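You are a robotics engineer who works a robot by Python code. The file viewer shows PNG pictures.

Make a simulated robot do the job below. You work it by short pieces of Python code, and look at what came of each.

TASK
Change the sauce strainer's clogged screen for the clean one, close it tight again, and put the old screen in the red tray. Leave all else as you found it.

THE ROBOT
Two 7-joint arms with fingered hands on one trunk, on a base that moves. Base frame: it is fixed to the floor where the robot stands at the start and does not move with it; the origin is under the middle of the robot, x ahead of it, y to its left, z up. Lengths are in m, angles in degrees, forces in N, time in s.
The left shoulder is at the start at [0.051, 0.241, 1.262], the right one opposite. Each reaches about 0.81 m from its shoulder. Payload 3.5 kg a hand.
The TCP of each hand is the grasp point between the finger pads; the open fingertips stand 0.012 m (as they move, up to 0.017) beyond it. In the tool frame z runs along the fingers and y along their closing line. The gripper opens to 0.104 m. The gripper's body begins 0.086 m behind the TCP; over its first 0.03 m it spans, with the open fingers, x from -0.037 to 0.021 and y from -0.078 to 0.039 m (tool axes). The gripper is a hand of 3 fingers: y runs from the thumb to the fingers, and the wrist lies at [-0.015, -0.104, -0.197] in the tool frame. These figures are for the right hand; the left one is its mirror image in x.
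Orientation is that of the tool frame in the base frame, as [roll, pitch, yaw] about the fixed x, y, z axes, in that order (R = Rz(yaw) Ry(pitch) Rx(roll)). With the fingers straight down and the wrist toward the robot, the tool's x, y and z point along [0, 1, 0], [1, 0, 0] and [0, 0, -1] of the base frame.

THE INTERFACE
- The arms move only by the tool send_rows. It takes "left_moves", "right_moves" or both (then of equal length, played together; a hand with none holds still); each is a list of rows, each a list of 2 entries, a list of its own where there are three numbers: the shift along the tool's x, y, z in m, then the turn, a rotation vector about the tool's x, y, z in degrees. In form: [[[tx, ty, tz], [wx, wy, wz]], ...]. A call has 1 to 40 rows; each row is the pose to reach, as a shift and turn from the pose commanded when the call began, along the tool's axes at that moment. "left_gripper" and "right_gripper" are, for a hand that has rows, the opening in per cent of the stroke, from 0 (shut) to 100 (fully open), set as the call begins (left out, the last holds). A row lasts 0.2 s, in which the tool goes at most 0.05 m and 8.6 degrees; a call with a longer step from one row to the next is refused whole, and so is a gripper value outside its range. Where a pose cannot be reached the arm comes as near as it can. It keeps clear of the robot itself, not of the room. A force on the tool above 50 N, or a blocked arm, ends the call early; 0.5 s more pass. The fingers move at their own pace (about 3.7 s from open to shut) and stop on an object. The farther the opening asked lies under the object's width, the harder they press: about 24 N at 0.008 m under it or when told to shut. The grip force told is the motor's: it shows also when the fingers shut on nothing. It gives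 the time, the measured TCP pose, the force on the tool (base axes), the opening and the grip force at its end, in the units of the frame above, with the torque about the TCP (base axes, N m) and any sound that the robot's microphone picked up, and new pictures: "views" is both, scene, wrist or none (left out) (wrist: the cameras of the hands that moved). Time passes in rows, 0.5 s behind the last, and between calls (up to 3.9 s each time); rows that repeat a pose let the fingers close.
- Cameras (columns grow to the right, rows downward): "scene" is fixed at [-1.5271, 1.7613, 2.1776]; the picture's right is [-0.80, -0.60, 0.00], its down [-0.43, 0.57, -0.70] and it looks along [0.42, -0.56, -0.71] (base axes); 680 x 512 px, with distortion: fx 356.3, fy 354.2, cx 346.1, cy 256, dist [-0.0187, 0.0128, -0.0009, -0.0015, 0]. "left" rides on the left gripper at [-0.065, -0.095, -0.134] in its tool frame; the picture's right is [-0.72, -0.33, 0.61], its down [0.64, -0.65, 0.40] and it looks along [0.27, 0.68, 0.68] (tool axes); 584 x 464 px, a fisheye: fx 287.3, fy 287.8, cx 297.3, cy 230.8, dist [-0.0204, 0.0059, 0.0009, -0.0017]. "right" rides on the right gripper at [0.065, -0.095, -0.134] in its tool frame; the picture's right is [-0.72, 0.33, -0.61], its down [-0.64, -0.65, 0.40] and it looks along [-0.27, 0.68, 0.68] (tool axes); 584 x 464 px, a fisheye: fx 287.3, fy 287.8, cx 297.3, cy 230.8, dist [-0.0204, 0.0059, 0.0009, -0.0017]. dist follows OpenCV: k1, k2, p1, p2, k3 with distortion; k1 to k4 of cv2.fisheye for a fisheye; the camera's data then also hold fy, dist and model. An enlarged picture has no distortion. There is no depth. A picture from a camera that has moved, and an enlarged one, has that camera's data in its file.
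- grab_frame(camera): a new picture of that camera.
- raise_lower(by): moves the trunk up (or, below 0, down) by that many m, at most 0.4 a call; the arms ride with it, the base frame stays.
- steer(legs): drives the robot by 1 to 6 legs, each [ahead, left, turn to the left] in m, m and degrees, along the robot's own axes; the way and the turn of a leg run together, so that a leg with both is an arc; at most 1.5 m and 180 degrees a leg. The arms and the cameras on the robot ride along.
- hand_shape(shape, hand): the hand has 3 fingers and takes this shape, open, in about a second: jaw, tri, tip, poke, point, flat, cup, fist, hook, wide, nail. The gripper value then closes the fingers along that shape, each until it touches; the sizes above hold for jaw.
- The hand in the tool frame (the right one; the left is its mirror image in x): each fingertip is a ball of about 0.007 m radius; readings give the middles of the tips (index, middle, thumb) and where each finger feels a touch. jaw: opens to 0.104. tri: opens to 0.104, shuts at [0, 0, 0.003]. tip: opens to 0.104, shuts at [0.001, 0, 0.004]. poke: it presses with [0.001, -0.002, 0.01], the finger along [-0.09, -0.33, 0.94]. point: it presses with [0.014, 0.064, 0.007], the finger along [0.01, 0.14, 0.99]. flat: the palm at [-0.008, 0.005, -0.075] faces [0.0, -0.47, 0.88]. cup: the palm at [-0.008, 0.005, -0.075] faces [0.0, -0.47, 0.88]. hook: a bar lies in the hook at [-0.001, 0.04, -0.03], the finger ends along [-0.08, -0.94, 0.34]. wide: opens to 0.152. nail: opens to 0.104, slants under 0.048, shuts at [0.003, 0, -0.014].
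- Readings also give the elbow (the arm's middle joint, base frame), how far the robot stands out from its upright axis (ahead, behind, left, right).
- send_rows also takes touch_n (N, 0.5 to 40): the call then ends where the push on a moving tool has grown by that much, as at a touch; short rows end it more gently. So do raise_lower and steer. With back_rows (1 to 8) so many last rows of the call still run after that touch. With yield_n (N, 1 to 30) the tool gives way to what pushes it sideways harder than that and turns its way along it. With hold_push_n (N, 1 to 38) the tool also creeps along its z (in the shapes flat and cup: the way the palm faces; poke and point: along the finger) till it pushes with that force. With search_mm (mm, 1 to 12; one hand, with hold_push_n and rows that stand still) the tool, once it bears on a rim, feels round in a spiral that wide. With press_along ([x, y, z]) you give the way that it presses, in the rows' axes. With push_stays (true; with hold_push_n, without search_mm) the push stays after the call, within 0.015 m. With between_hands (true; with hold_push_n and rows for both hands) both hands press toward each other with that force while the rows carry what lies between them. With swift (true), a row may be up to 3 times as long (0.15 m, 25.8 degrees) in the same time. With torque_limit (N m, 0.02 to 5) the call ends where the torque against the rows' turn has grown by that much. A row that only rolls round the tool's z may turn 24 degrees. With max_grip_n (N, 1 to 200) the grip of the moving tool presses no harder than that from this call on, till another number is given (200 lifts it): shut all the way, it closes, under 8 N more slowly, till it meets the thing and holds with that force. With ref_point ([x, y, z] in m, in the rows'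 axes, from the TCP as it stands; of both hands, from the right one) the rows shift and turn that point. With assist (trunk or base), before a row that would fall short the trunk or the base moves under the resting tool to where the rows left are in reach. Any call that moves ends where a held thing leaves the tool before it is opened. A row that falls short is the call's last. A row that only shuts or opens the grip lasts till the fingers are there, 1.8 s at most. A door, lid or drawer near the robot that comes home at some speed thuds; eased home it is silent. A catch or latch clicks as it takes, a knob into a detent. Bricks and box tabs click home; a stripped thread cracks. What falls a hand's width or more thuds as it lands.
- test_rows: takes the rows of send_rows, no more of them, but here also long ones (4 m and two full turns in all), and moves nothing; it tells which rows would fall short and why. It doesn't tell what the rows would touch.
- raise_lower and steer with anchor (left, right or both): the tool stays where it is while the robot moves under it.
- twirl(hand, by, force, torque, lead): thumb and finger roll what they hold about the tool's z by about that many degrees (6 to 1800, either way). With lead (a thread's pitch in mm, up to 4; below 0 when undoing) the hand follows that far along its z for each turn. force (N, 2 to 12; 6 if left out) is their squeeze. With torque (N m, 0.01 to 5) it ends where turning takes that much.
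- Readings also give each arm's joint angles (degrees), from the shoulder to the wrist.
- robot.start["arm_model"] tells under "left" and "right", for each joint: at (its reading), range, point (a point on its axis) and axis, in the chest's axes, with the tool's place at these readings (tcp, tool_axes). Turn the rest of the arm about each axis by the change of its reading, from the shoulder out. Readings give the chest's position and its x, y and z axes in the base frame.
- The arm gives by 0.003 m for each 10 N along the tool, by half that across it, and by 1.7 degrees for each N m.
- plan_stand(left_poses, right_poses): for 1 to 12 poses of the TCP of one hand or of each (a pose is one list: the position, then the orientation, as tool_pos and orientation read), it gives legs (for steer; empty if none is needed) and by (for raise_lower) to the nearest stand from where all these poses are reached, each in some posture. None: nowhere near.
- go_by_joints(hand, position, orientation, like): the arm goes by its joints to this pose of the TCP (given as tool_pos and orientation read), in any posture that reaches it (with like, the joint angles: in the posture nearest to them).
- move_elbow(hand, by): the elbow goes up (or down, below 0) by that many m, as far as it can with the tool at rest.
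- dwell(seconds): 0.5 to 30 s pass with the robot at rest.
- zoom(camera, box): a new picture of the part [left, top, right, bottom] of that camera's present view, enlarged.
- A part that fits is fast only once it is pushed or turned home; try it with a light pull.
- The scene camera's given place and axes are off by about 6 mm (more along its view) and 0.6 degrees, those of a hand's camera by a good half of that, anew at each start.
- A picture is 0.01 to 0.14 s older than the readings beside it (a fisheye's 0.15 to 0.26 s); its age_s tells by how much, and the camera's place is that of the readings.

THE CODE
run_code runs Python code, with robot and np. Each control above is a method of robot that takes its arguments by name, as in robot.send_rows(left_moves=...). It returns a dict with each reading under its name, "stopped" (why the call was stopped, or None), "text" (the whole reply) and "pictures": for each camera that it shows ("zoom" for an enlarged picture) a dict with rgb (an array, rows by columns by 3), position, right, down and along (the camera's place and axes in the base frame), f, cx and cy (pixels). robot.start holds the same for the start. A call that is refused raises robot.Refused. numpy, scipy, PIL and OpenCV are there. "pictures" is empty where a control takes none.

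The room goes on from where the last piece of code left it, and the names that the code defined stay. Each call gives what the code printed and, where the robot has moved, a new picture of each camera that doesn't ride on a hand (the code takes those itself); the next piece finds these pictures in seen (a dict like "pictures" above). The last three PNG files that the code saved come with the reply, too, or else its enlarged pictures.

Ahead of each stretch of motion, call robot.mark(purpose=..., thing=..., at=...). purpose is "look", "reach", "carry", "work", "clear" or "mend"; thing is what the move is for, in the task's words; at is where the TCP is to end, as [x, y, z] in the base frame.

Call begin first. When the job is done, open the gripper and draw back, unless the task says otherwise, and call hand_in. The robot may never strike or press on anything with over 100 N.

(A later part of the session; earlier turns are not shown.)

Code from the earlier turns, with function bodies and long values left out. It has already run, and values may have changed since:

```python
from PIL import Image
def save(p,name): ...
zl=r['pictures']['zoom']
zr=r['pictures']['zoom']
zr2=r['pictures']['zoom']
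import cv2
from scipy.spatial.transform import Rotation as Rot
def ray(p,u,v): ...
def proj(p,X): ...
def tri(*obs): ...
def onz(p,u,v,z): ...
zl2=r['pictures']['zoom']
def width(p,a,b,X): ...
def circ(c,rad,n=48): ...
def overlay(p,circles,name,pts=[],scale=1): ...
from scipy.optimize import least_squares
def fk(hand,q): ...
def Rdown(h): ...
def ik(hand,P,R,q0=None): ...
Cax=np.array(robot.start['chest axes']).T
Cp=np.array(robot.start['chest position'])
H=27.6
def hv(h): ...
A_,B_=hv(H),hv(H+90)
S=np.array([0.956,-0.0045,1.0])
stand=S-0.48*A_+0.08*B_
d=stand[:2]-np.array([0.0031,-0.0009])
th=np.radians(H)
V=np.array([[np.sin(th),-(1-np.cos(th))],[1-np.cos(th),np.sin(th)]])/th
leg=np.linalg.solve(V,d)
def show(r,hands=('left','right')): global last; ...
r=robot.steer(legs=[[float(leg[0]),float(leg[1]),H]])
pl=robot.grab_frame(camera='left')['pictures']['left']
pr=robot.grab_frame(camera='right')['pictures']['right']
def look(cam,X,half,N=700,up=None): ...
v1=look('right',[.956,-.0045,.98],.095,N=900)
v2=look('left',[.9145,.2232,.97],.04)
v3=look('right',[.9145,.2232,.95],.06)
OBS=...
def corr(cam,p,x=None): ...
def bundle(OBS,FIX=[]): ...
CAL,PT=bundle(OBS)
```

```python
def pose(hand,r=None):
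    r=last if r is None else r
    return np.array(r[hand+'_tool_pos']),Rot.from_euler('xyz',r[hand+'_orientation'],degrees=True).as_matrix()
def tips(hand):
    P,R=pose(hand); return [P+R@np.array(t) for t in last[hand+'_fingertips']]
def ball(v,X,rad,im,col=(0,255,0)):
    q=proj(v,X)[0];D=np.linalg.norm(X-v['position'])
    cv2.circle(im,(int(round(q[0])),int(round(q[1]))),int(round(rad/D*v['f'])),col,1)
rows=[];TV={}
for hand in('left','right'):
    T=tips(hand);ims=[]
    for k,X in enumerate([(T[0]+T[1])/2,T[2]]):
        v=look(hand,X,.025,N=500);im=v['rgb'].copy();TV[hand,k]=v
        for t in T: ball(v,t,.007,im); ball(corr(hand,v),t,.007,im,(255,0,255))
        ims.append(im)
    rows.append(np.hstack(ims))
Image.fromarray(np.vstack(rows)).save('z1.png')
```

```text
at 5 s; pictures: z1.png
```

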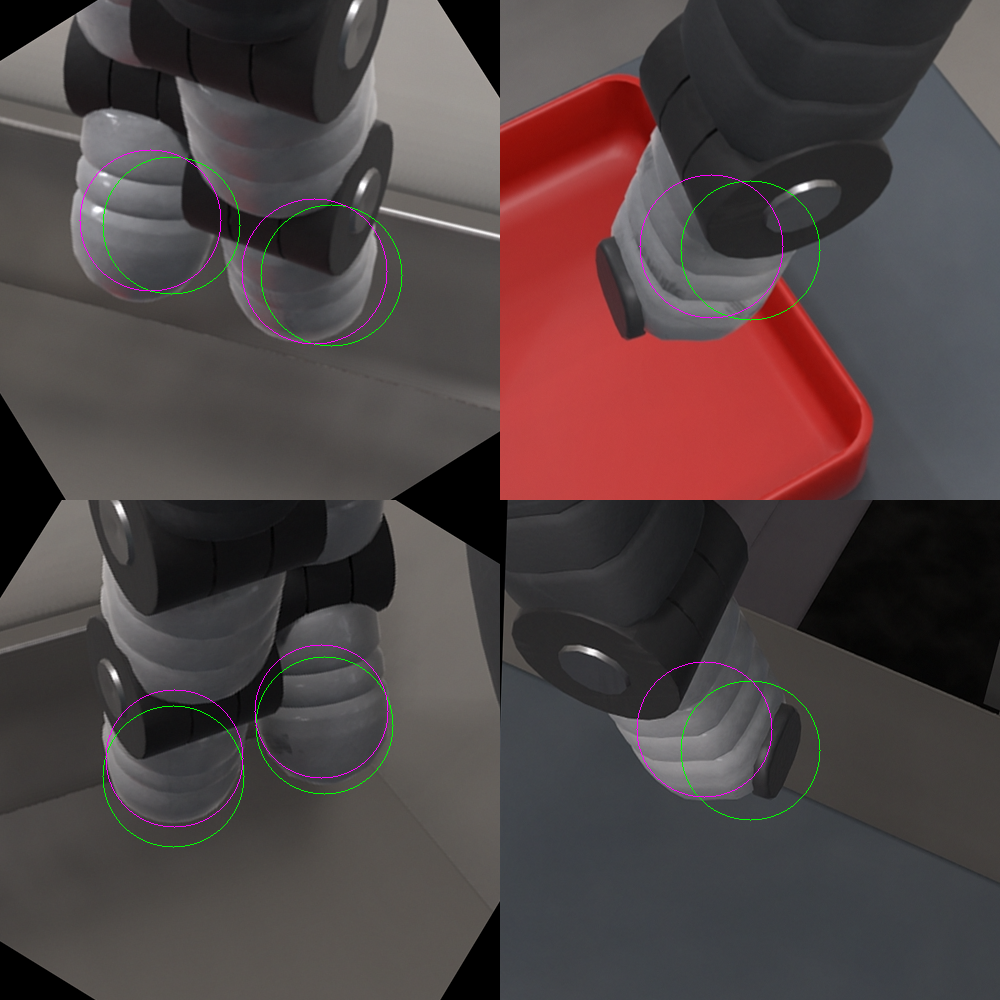

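```python
TL,TR=tips('left'),tips('right')
FIX=[('left',TV['left',0],302,272,TL[0]),('left',TV['left',0],141,231,TL[1]),('left',TV['left',1],190,266,TL[2]),
('right',TV['right',0],174,255,TR[0]),('right',TV['right',0],321,217,TR[1]),('right',TV['right',1],205,230,TR[2])]
CAL,PT=bundle(OBS,FIX)
from scipy.spatial.transform import Slerp
def path(hand,wps,n=None,vmax=0.04,wmax=7.5,ease=True):
    """wps: list of (pos,R or None); returns rows along a smooth path"""
    P0,R0=pose(hand);Ps=[P0];Rs=[R0]
    for p,R in wps: Ps.append(np.array(p,float));Rs.append(Rs[-1] if R is None else R)
    c=[0]
    for i in range(1,len(Ps)):
        c.append(c[-1]+max(np.linalg.norm(Ps[i]-Ps[i-1])/vmax,np.degrees(Rot.from_matrix(Rs[i]@Rs[i-1].T).magnitude())/wmax,1e-3))
    c=np.array(c)
    if n is None:n=int(np.ceil(c[-1]))+(1 if ease else 0)
    w=np.ones(n)
    if ease and n>2:w[0]=w[-1]=0.5
    s=np.minimum(np.cumsum(w)/w.sum()*c[-1],c[-1])
    sl=Slerp(c,Rot.from_matrix(np.array(Rs)));Ps=np.array(Ps);rows=[]
    for t in s:
        p=np.array([np.interp(t,c,Ps[:,k]) for k in range(3)])
        rows.append([(R0.T@(p-P0)).tolist(),np.degrees(Rot.from_matrix(R0.T@sl(t).as_matrix()).as_rotvec()).tolist()])
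    return rows
def go(left=None,right=None,vmax=0.04,test=False,**kw):
    w={h:x for h,x in(('left',left),('right',right)) if x}
    n=max(len(path(h,x,vmax=vmax)) for h,x in w.items())
    a={h+'_moves':path(h,x,n,vmax=vmax) for h,x in w.items()}
    if test: print(robot.test_rows(**a)['text']);return
    r=robot.send_rows(**a,**kw);show(r,tuple(w));return r
H=29.6;A_,B_=hv(H),hv(H+90);Z=np.array([0,0,1.])
S=np.r_[PT['plug'][:2],0]
Rt=[(S+1.075*Z,Rdown(H))];Lt=[(S-0.07*A_+0.19*B_+1.10*Z,Rdown(H-45))]
go(Lt,Rt,test=True)
robot.mark(purpose='reach',thing='blue nut of the sauce strainer',at=(S+1.0*Z).tolist())
r=go(Lt,Rt,right_gripper=78,left_gripper=50)
v4=look('right',S+.99*Z,.1,N=900,up=A_);save(v4,'z1.png')
v5=look('left',S+.97*Z,.1,N=900);save(v5,'z2.png')
zs=robot.zoom(camera='scene',box=[170,40,310,150])['pictures']['zoom'];save(zs,'z3.png')
```

```text
cost 13.64686906324521 L [-0.3375  0.0651  0.0265] [ 0.0004 -0.0037  0.0064] R [ 0.2706 -0.1303 -0.4309] [-0.0011  0.0021 -0.0066]
plug [ 0.9485 -0.0007  1.0417]
stop [0.8916 0.2197 1.0124]
ssh [0.8913 0.2196 0.9764]
pnl [0.8626 0.0404 0.9204]
pfl [0.9559 0.0938 0.92  ]
pnr [ 0.9406 -0.0966  0.9183]
every row is in reach
left fingertips at the last pose, as now bent (base frame): [[0.849, 0.109, 1.096], [0.855, 0.125, 1.095], [0.738, 0.146, 1.097]]
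right fingertips at the last pose, as now bent (base frame): [[0.996, 0.034, 1.073], [1.005, 0.02, 1.072], [0.897, -0.029, 1.074]]
t 6.8 stopped None
left [0.7962, 0.1309, 1.0993] [179.8, 0.1, 74.8] F [0.5, -0.8, -0.4] M [-0.01, 0.01, -0.04] gap 0.0511 grip 0.2
right [0.9478, 0.0019, 1.075] [-179.7, -0.1, 119.5] F [0.1, 0.3, 0.7] M [0.02, 0.03, -0.03] gap 0.0817 grip 0.1
at 7 s; pictures: scene, z1.png, z2.png, z3.png
```

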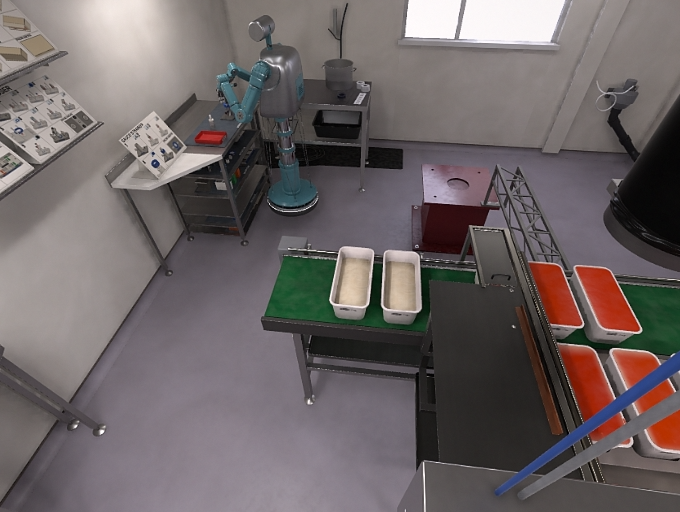

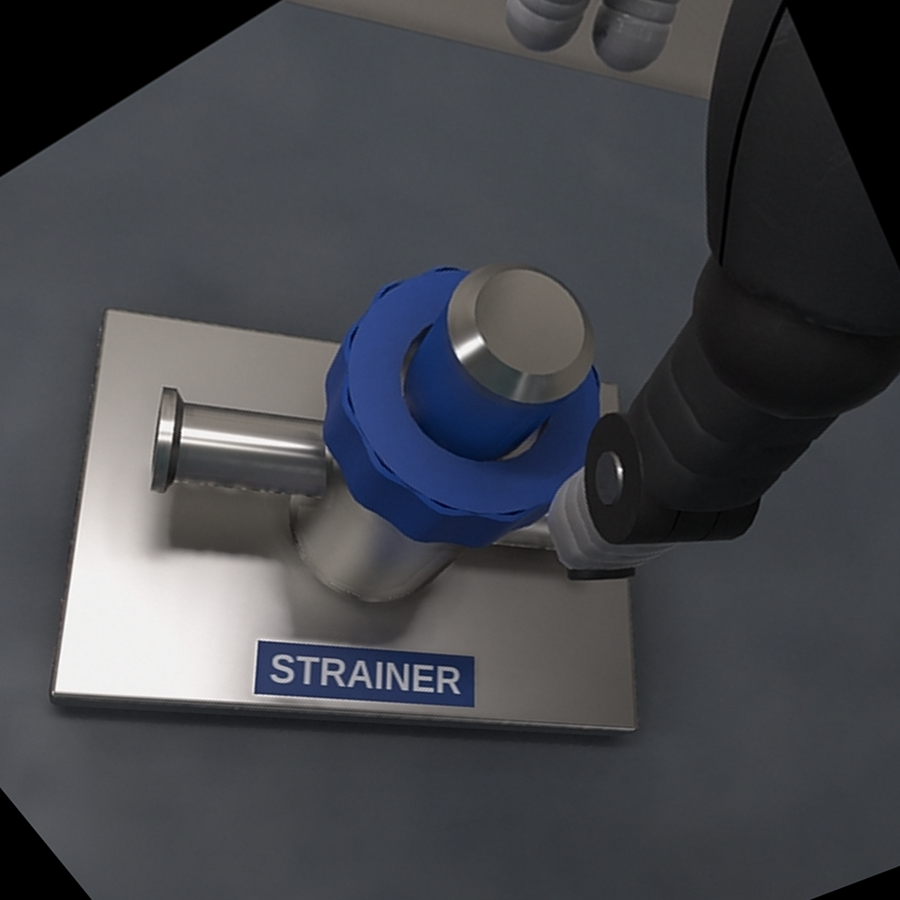

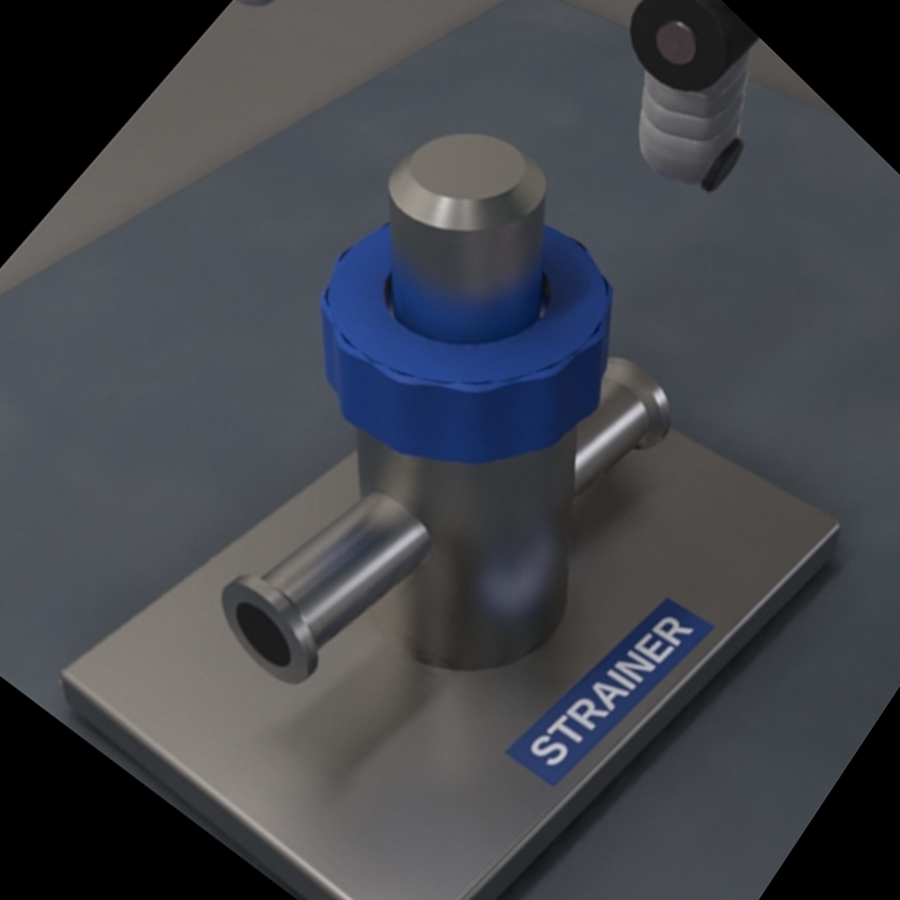

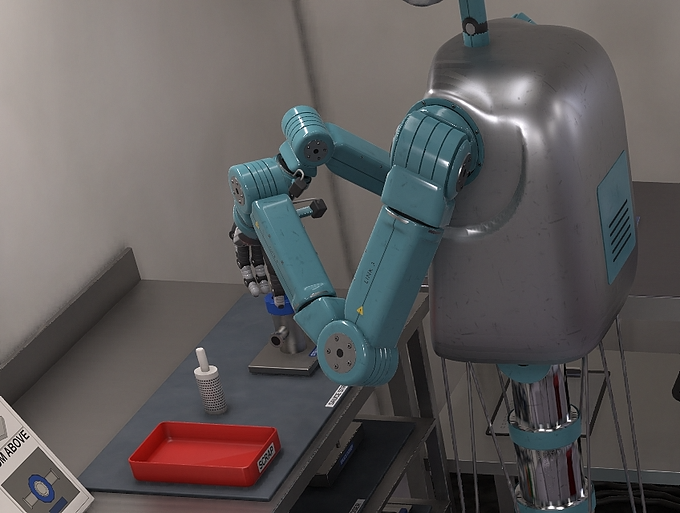

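```python
OBS['plug']+=[('right',v4,530,322),('left',v5,468,166)]
OBS['pnl']+=[('right',v4,55,695)]
OBS['pfl']+=[('right',v4,107,311),('left',v5,64,675)]
OBS['pnr']+=[('right',v4,635,728),('left',v5,838,526)]
TR=tips('right')
FIX+=[('right',v4,545,14,TR[0]),('right',v4,630,35,TR[1]),('left',v5,688,139,TR[2])]
CAL,PT=bundle(OBS,FIX)
print(tri((corr('right',v4),530,322),(corr('left',v5),468,166),(corr('right',v1),377,387)))
S=np.r_[PT['plug'][:2],0];zt=PT['plug'][2]
cs=[(S+z*Z,r_) for z,r_ in [(zt,.011),(zt-.004,.015),(zt-.031,.029),(zt-.052,.029),(.92,.0235)]]
overlay(corr('right',v4),cs,'z1.png',pts=TR);overlay(corr('left',v5),cs,'z2.png',pts=TR);overlay(corr('right',v1),cs,'z3.png')
print(last['text'])
```

```text
cost 58.55508846642688 L [-0.1426 -0.117  -0.0226] [ 0.0003 -0.0017  0.008 ] R [ 0.3513 -0.14   -0.3773] [-0.0005  0.0022 -0.0081]
plug [ 0.9479 -0.0002  1.0437]
stop [0.8912 0.2212 1.0135]
ssh [0.8911 0.2211 0.9775]
pnl [0.8627 0.0419 0.9214]
pfl [0.9554 0.0942 0.9227]
pnr [ 0.9408 -0.0956  0.9201]
(array([ 0.9475, -0.0007,  1.0446]), [0.0016, 0.0009, 0.0008])
t: 6.8
left_tool_pos: [0.7962, 0.1309, 1.0993]
left_orientation: [179.8, 0.1, 74.8]
left_contact_force: [0.5, -0.8, -0.4]
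left_moment: [-0.01, 0.01, -0.04]
left_finger_gap: 0.0511
left_grip_force: 0.2
left_shape: jaw
left_fingertips: [[-0.0055, 0.0332, 0.0039], [0.0105, 0.0336, 0.0035], [0.0002, -0.0333, 0.003]]
left_joint angles: [24.1, 18.1, -21.0, 128.1, 36.4, -100.5, 0.4]
left_elbow: [0.4971, 0.2124, 1.1049]
right_tool_pos: [0.9478, 0.0019, 1.075]
right_orientation: [-179.7, -0.1, 119.5]
right_contact_force: [0.1, 0.3, 0.7]
right_moment: [0.02, 0.03, -0.03]
right_finger_gap: 0.0817
right_grip_force: 0.1
right_shape: jaw
right_fingertips: [[0.006, 0.0474, 0.0035], [-0.0115, 0.0477, 0.0044], [0.0, -0.0481, 0.0022]]
right_joint angles: [37.6, 11.7, -42.7, 110.1, 9.0, -100.1, 43.5]
right_elbow: [0.8251, -0.3046, 1.1307]
left joints allow a turn about the tool's z of: [210.0, -50.0]
right joints allow a turn about the tool's z of: [30.0, -180.0]
trunk travel left (down, up): [-0.459, 0.295]
robot x, y, heading: [0.4935, -0.1507, 27.2]
stands out: [0.546, 0.24, 0.39, 0.348]
chest position: [0.5088, -0.147, 1.3653]
chest axes: [[0.8886, 0.4574, -0.0357], [-0.4577, 0.8891, 0.0], [0.0317, 0.0164, 0.9994]]
at 7 s; pictures: z1.png, z2.png, z3.png
```

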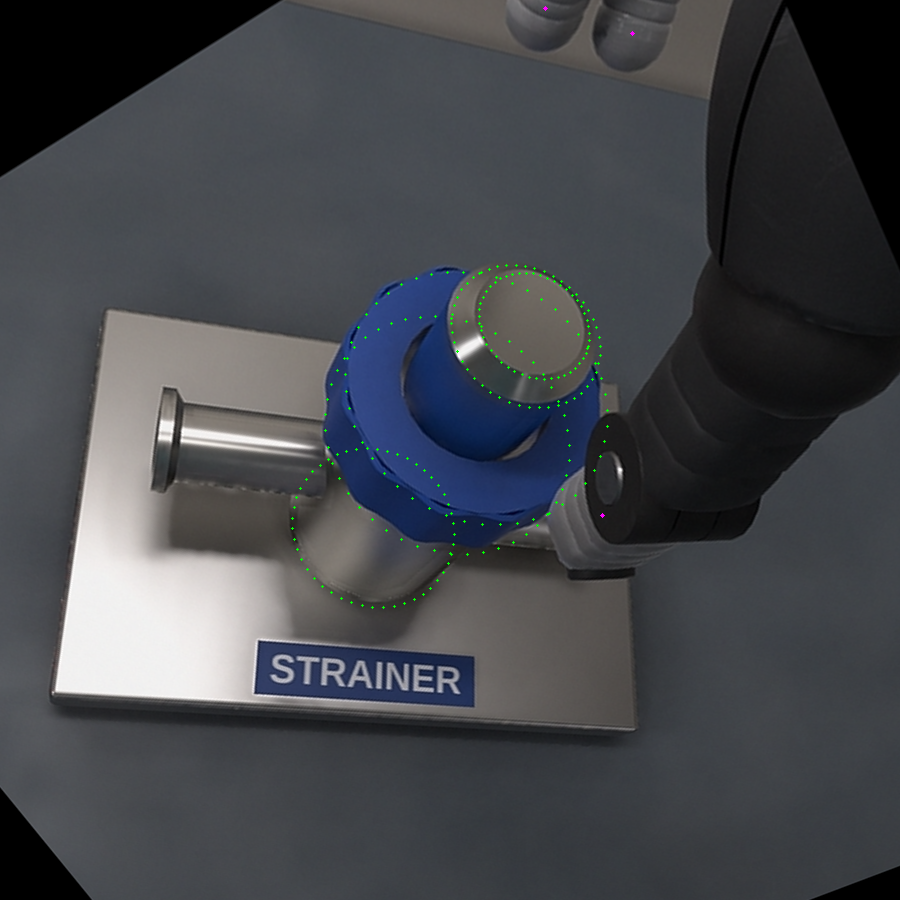

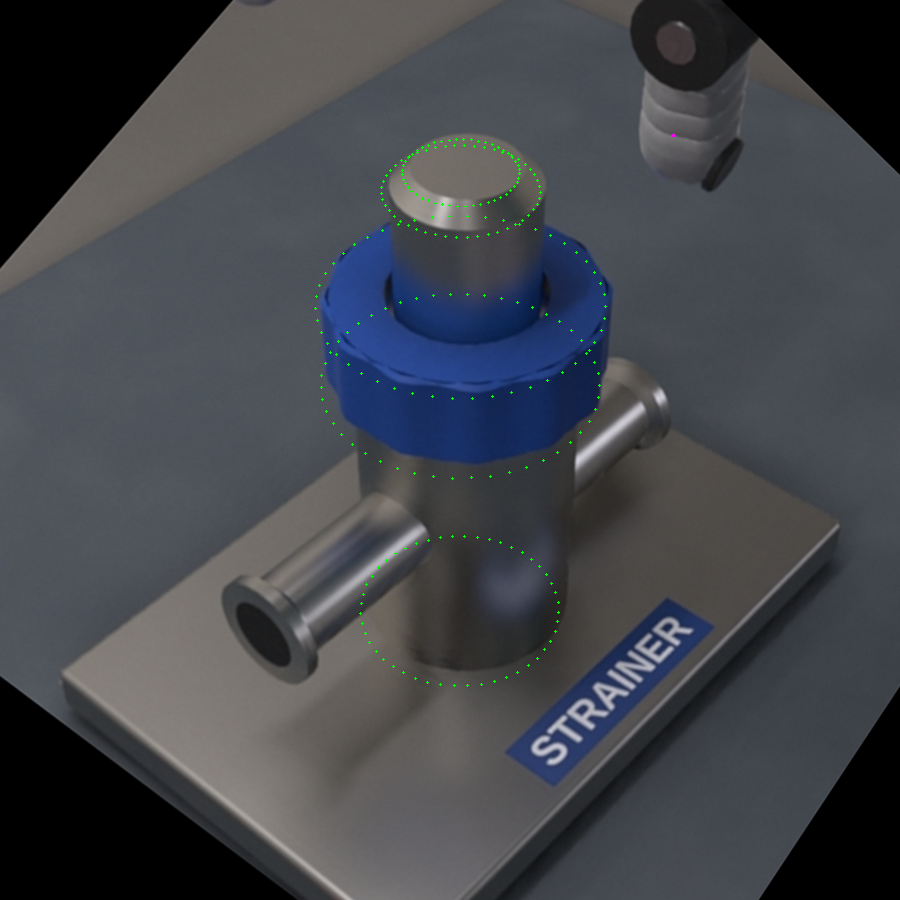

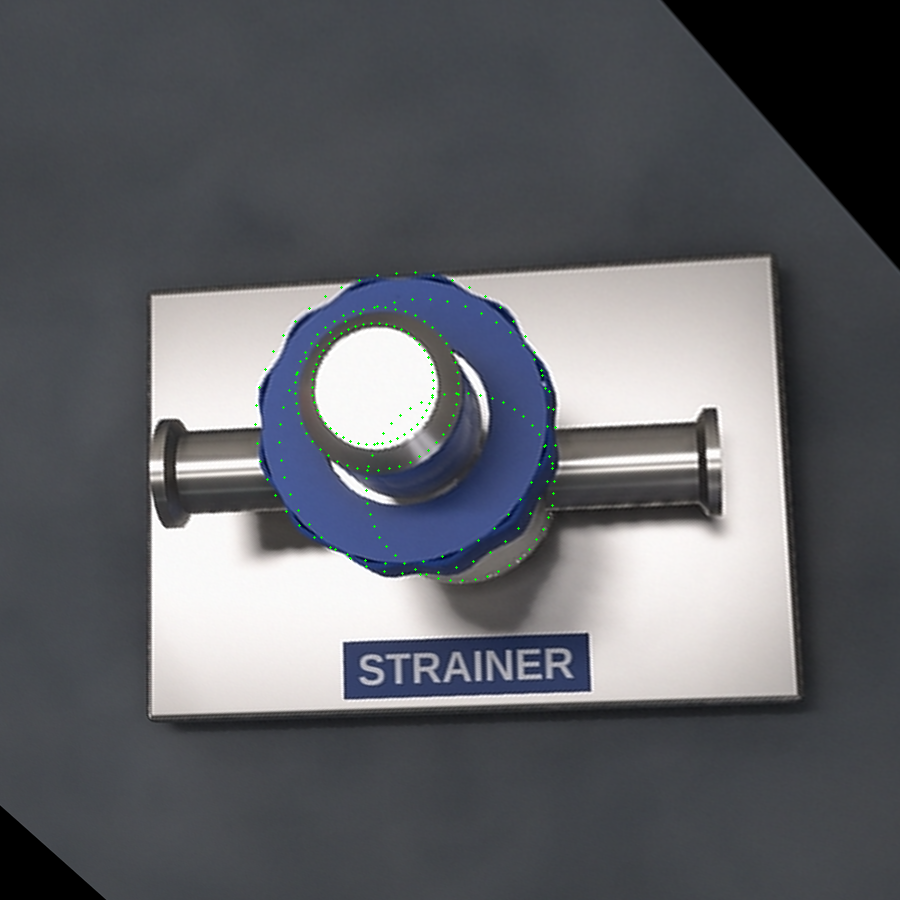

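```python
S=np.array([0.9475,-0.0005,0])
Z0=[[0,0,0],[0,0,0]]
r=go(right=[(S+1.007*Z+0.0008*B_,Rdown(H))],vmax=0.025,right_gripper=70)
r=robot.send_rows(right_moves=[Z0],right_gripper=46);show(r,['right']);print(r['text'])
print(robot.test_rows(right_moves=[[[0,0,0],[0,0,-15*i]] for i in range(1,12)])['text'])
v4=look('right',S+.99*Z,.1,N=900,up=A_);save(v4,'z1.png')
v5=look('left',S+.97*Z,.1,N=900);save(v5,'z2.png')
```

```text
t 8.1 stopped None
right [0.9475, -0.002, 1.0078] [179.8, -0.3, 120.0] F [0.4, -0.3, -0.4] M [0.02, -0.01, 0.02] gap 0.0731 grip 0.1
t 9.4 stopped None
right [0.9476, -0.0017, 1.0078] [179.8, -0.3, 120.1] F [2.2, 0.8, -0.1] M [-0.01, 0.03, 0.03] gap 0.05 grip 14.3
t: 9.4
left_tool_pos: [0.7957, 0.1318, 1.098]
left_orientation: [179.8, 0.0, 74.9]
left_contact_force: [0.0, 0.5, 0.3]
left_mean force: [-0.16, 0.07, -0.15]
left_moment: [-0.02, 0.01, 0.01]
left_finger_gap: 0.0512
left_grip_force: 0.0
left_shape: jaw
left_fingertips: [[-0.0055, 0.0332, 0.0039], [0.0105, 0.0336, 0.0035], [0.0002, -0.0333, 0.003]]
left_joint angles: [24.2, 18.1, -21.0, 128.0, 36.4, -100.4, 0.3]
left_elbow: [0.496, 0.2109, 1.1062]
right_tool_pos: [0.9476, -0.0017, 1.0078]
right_orientation: [179.8, -0.3, 120.1]
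right_contact_force: [2.2, 0.8, -0.1]
right_mean force: [0.72, 0.84, -0.08]
right_moment: [-0.01, 0.03, 0.03]
right_finger_gap: 0.05
right_grip_force: 14.3
right_shape: jaw
right_fingertips: [[0.0055, 0.035, 0.0053], [-0.0113, 0.0338, 0.0043], [0.0002, -0.0324, 0.0027]]
right_touch: [[0.0043, 0.0309, 0.0037], [-0.0104, 0.0296, 0.0041], [0.0016, -0.0268, 0.0033]]
right_joint angles: [30.9, 13.9, -45.0, 105.2, 5.1, -88.1, 44.4]
right_elbow: [0.8033, -0.3258, 1.1122]
right joints allow a turn about the tool's z of: [60.0, -150.0]
trunk travel left (down, up): [-0.459, 0.295]
robot x, y, heading: [0.4935, -0.1507, 27.2]
stands out: [0.538, 0.24, 0.39, 0.36]
chest position: [0.509, -0.1469, 1.3653]
chest axes: [[0.8885, 0.4574, -0.0359], [-0.4577, 0.8891, 0.0], [0.0319, 0.0164, 0.9994]]
right hand would fall short: row 11 (row 11: the arm is stretched; short by 0.002 m and 4.0 degrees; the last pose is in reach with the trunk moved by -0.15 m; with assist the robot looks for a place from which the rows are in reach)
right fingertips at the last pose, as now bent (base frame): [[0.915, -0.016, 1.004], [0.912, 0.002, 1.004], [0.979, 0.007, 1.005]]
at 9 s; pictures: scene, z1.png, z2.png
```

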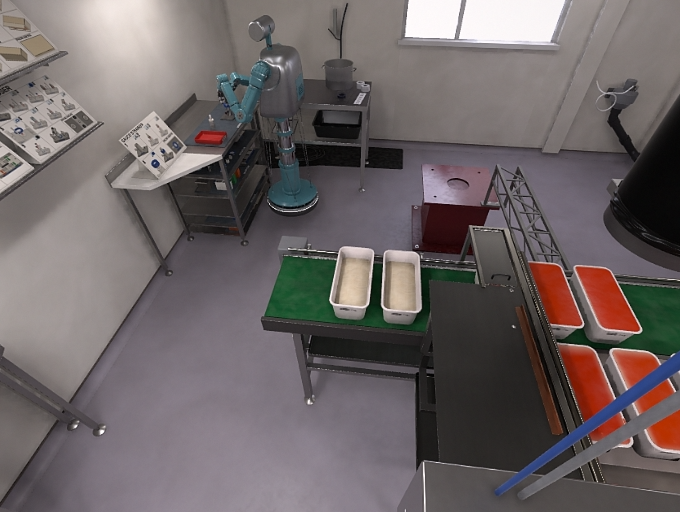

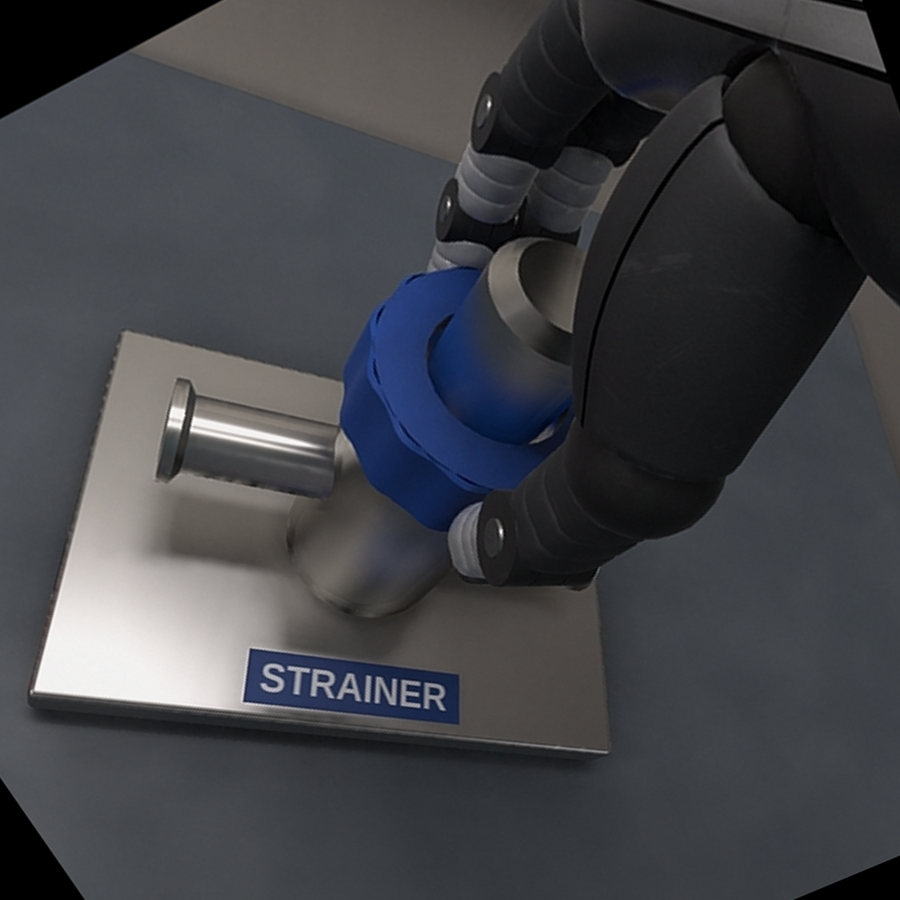

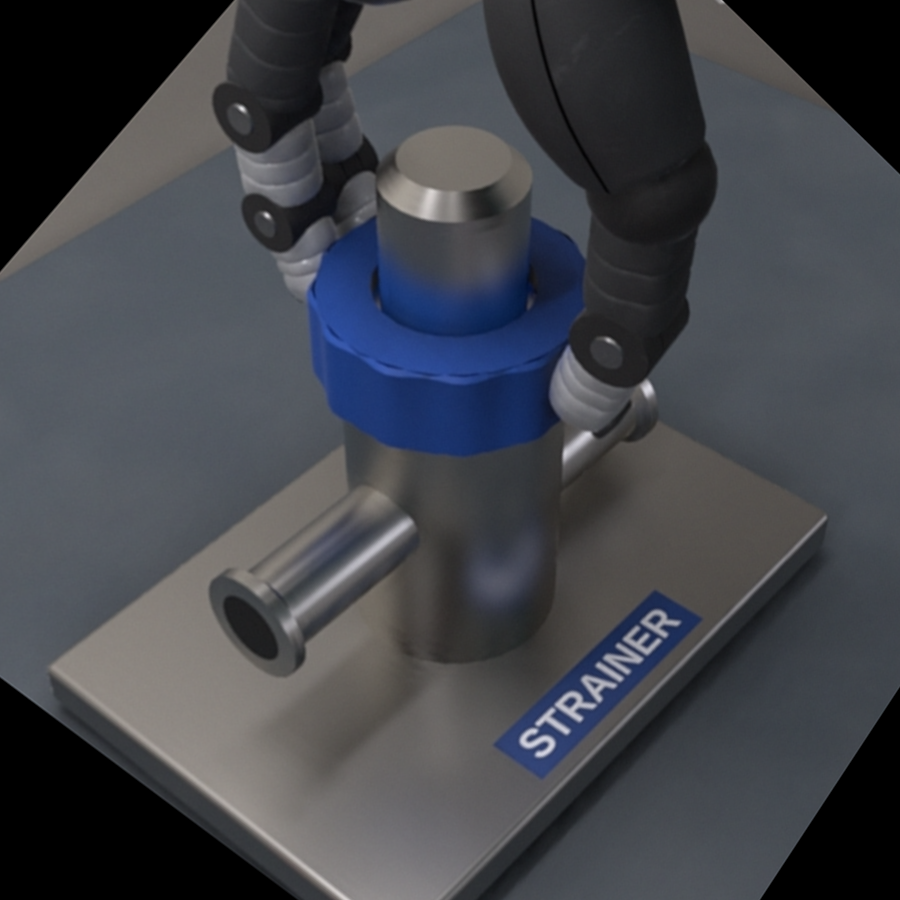

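```python
REF=[-0.0005,0.0015,0]
def brief(r,h='right'):
    global last
    last=r
    ex=[l for l in r['text'].split('\n') if not l.startswith(('t:','left_','right_','trunk','robot x','stands','chest','left joints','right joints'))]
    print('t',r['t'],'|',r['stopped'],'| P',r[h+'_tool_pos'],'O',r[h+'_orientation'],'F',r[h+'_contact_force'],r.get(h+'_mean force',''),'M',r[h+'_moment'],'gap',r[h+'_finger_gap'],'grip',r[h+'_grip_force'],ex)
    return r
def turn(deg,dz=0.,step=15,**kw):
    """deg>0: anticlockwise from above; dz>0: up"""
    n=int(np.ceil(abs(deg)/step))
    return brief(robot.send_rows(right_moves=[[[0,0,-dz*i/n],[0,0,-deg*i/n]] for i in range(1,n+1)],ref_point=REF,**kw))
BOXL=[235,75,435,255]
def lz(name='z1.png'):
    z=robot.zoom(camera='left',box=BOXL)['pictures']['zoom'];save(z,name);return z
print(proj(robot.grab_frame(camera='left')['pictures']['left'],S+.97*Z))
u,v=proj(robot.grab_frame(camera='left')['pictures']['left'],S+.98*Z)[0];BOXL=[int(u-80),int(v-80),int(u+80),int(v+80)]
za=lz('z1.png')
robot.mark(purpose='work',thing='blue nut of the sauce strainer',at=(S+1.008*Z).tolist())
r=turn(15,0.0001,step=4,right_gripper=38,torque_limit=2.0)
print(r['right_fingertips'],r.get('right_touch'))
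zb=lz('z2.png')
v5=look('left',S+.97*Z,.1,N=900);save(v5,'z3.png')
```

```text
[[364.9024 164.9613]]
t 10.6 | None | P [0.9498, -0.0024, 1.0084] O [-180.0, 0.3, 134.6] F [1.2, -0.5, 0.4]  M [-0.05, 0.03, -0.07] gap 0.0477 grip 24.4 []
[[0.0061, 0.0333, 0.0036], [-0.012, 0.0327, 0.0035], [0.0012, -0.0318, 0.0031]] [[0.0051, 0.0296, 0.0043], [-0.0104, 0.0294, 0.0043], [0.002, -0.0277, 0.0035]]
at 11 s; pictures: scene, z1.png, z2.png, z3.png
```

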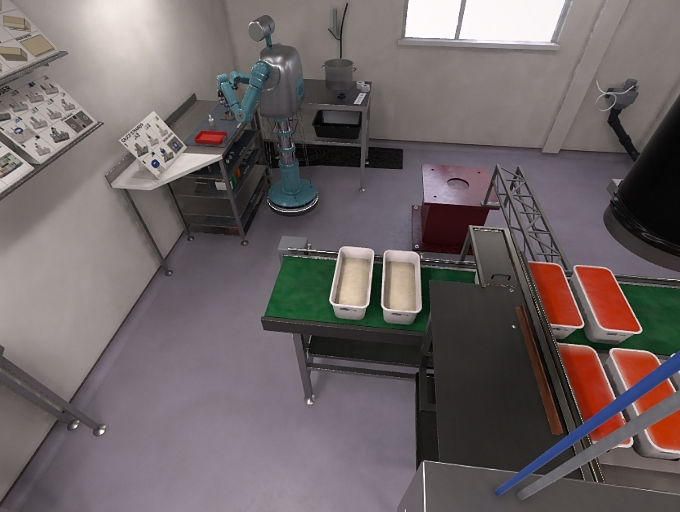

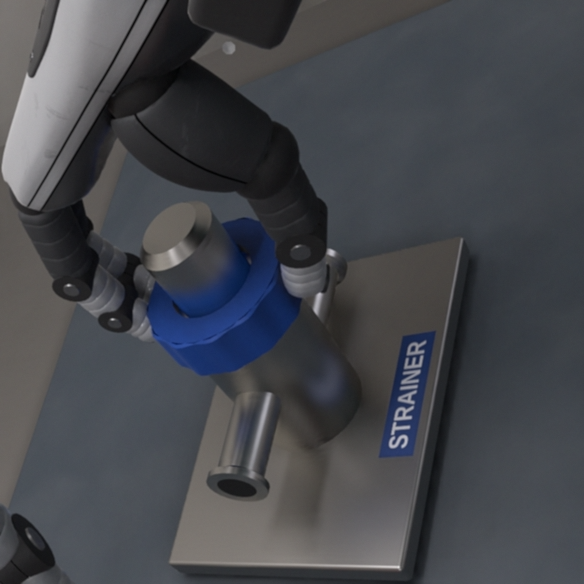

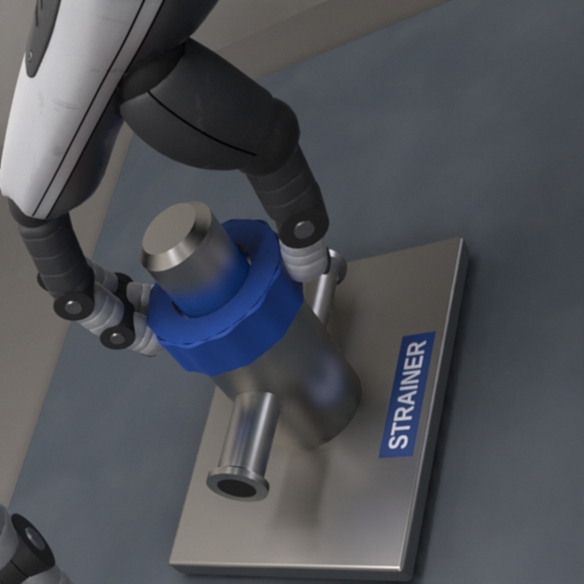

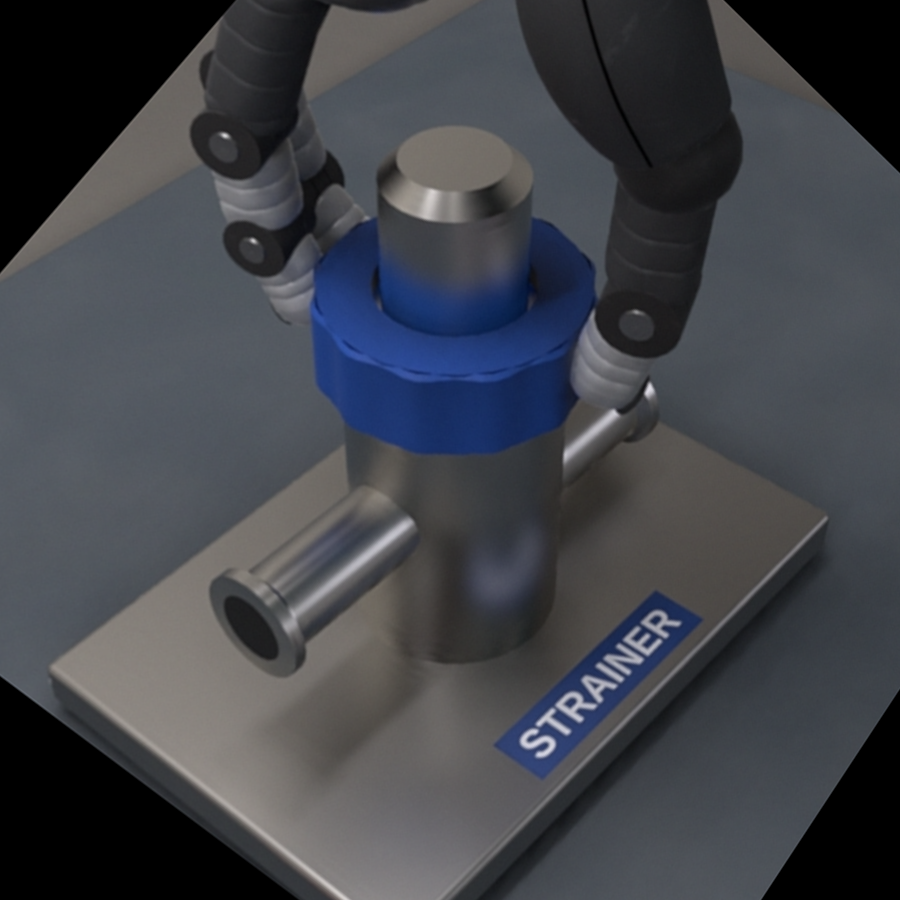

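```python
r=turn(120,0.001,step=15);TOT=135
print(r['right_fingertips'],r.get('right_touch'),r['right_joint angles'],r['right_elbow'])
zb=lz('z2.png')
v5=look('left',S+.97*Z,.1,N=900);save(v5,'z3.png')
v6=look('right',S+.99*Z,.1,N=900);save(v6,'z1.png')
```

```text
t 12.7 | None | P [0.9504, -0.0003, 1.0093] O [180.0, 0.4, -105.3] F [2.8, 2.4, -0.9]  M [0.02, -0.02, -0.03] gap 0.047 grip 22.5 []
[[0.0062, 0.0331, 0.0044], [-0.012, 0.0327, 0.0035], [-0.002, -0.0332, 0.0024]] [[0.0053, 0.0305, 0.0041], [-0.01, 0.0278, 0.0035], [0.0007, -0.0282, 0.0031]] [64.4, 6.5, -57.9, 43.1, 86.6, -98.2, -106.3] [0.8837, -0.234, 1.237]
at 13 s; pictures: scene, z2.png, z3.png, z1.png
```

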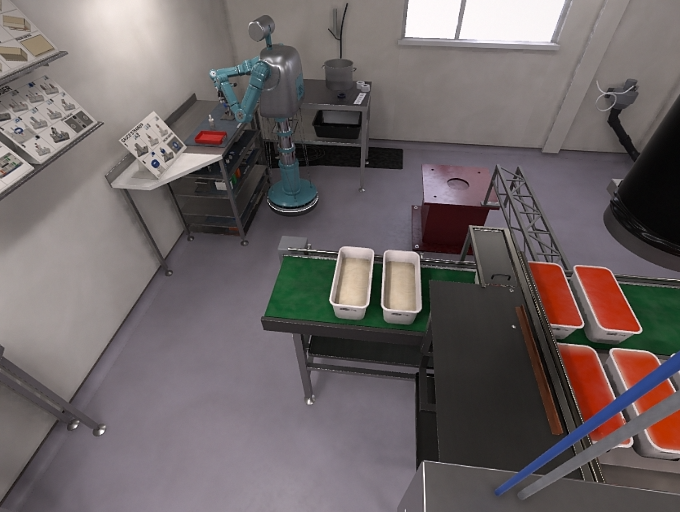

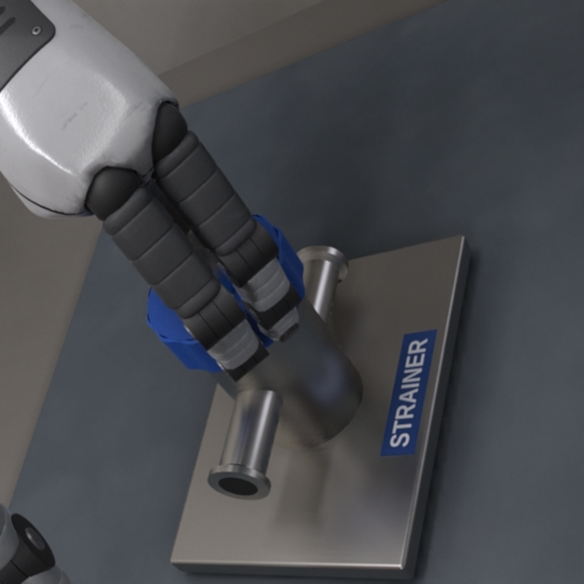

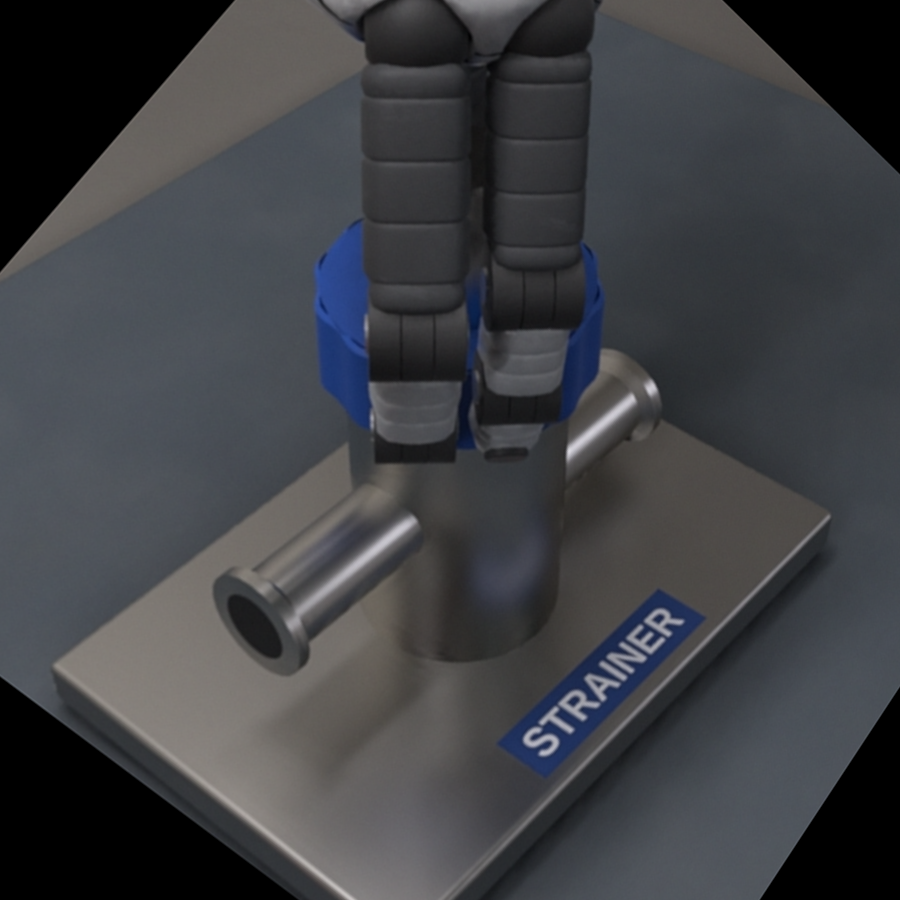

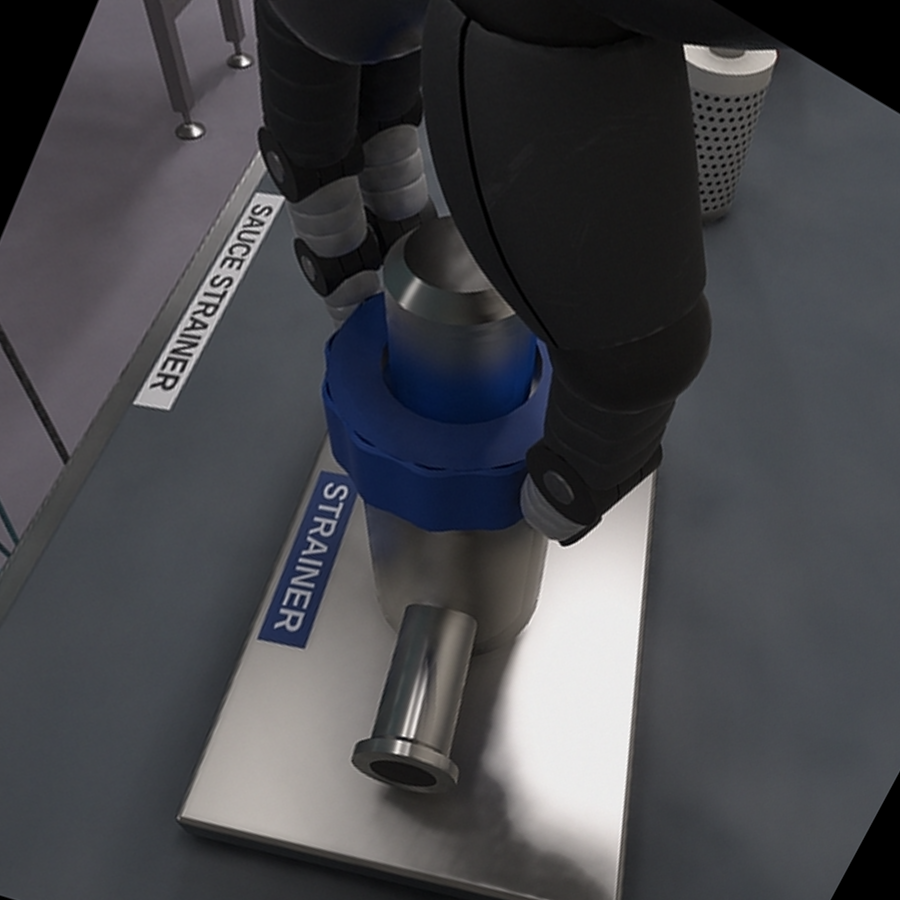

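```python
REF=[-0.0005,0.0008,0]
def turn(deg,dz=0.,step=15,grip=None,**kw):
    n=int(np.ceil(abs(deg)/step-1e-6))
    rows=[[[0,0,-dz*i/n],[0,0,-deg*i/n]] for i in range(1,n+1)]
    if grip is not None: rows=[Z0]+rows;kw['right_gripper']=grip
    return brief(robot.send_rows(right_moves=rows,ref_point=REF,**kw))
r=turn(-135,0,step=22.5,grip=65)
v5=look('left',S+.97*Z,.1,N=900);save(v5,'z1.png')
r=turn(135,0.0026,step=19.3,grip=42);TOT+=135
print(r['right_fingertips'],r.get('right_touch'))
v5=look('left',S+.97*Z,.1,N=900);save(v5,'z2.png')
v6=look('right',S+.99*Z,.1,N=900);save(v6,'z3.png')
```

```text
t 15.6 | None | P [0.9496, -0.0011, 1.0097] O [179.4, 0.0, 119.7] F [-0.5, 0.1, -0.6]  M [0.02, -0.01, 0.02] gap 0.0678 grip 0.0 []
t 18.1 | None | P [0.9509, 0.0006, 1.0104] O [179.7, 0.2, -105.0] F [0.5, 5.4, -3.7]  M [0.02, 0.03, -0.06] gap 0.0492 grip 17.4 []
[[0.0061, 0.0341, 0.0028], [-0.0114, 0.0329, 0.0044], [-0.001, -0.0331, 0.0029]] [[0.0051, 0.0289, 0.0039], [-0.0083, 0.0276, 0.0043], [-0.0015, -0.0277, 0.0025]]
at 18 s; pictures: scene, z1.png, z2.png, z3.png
```

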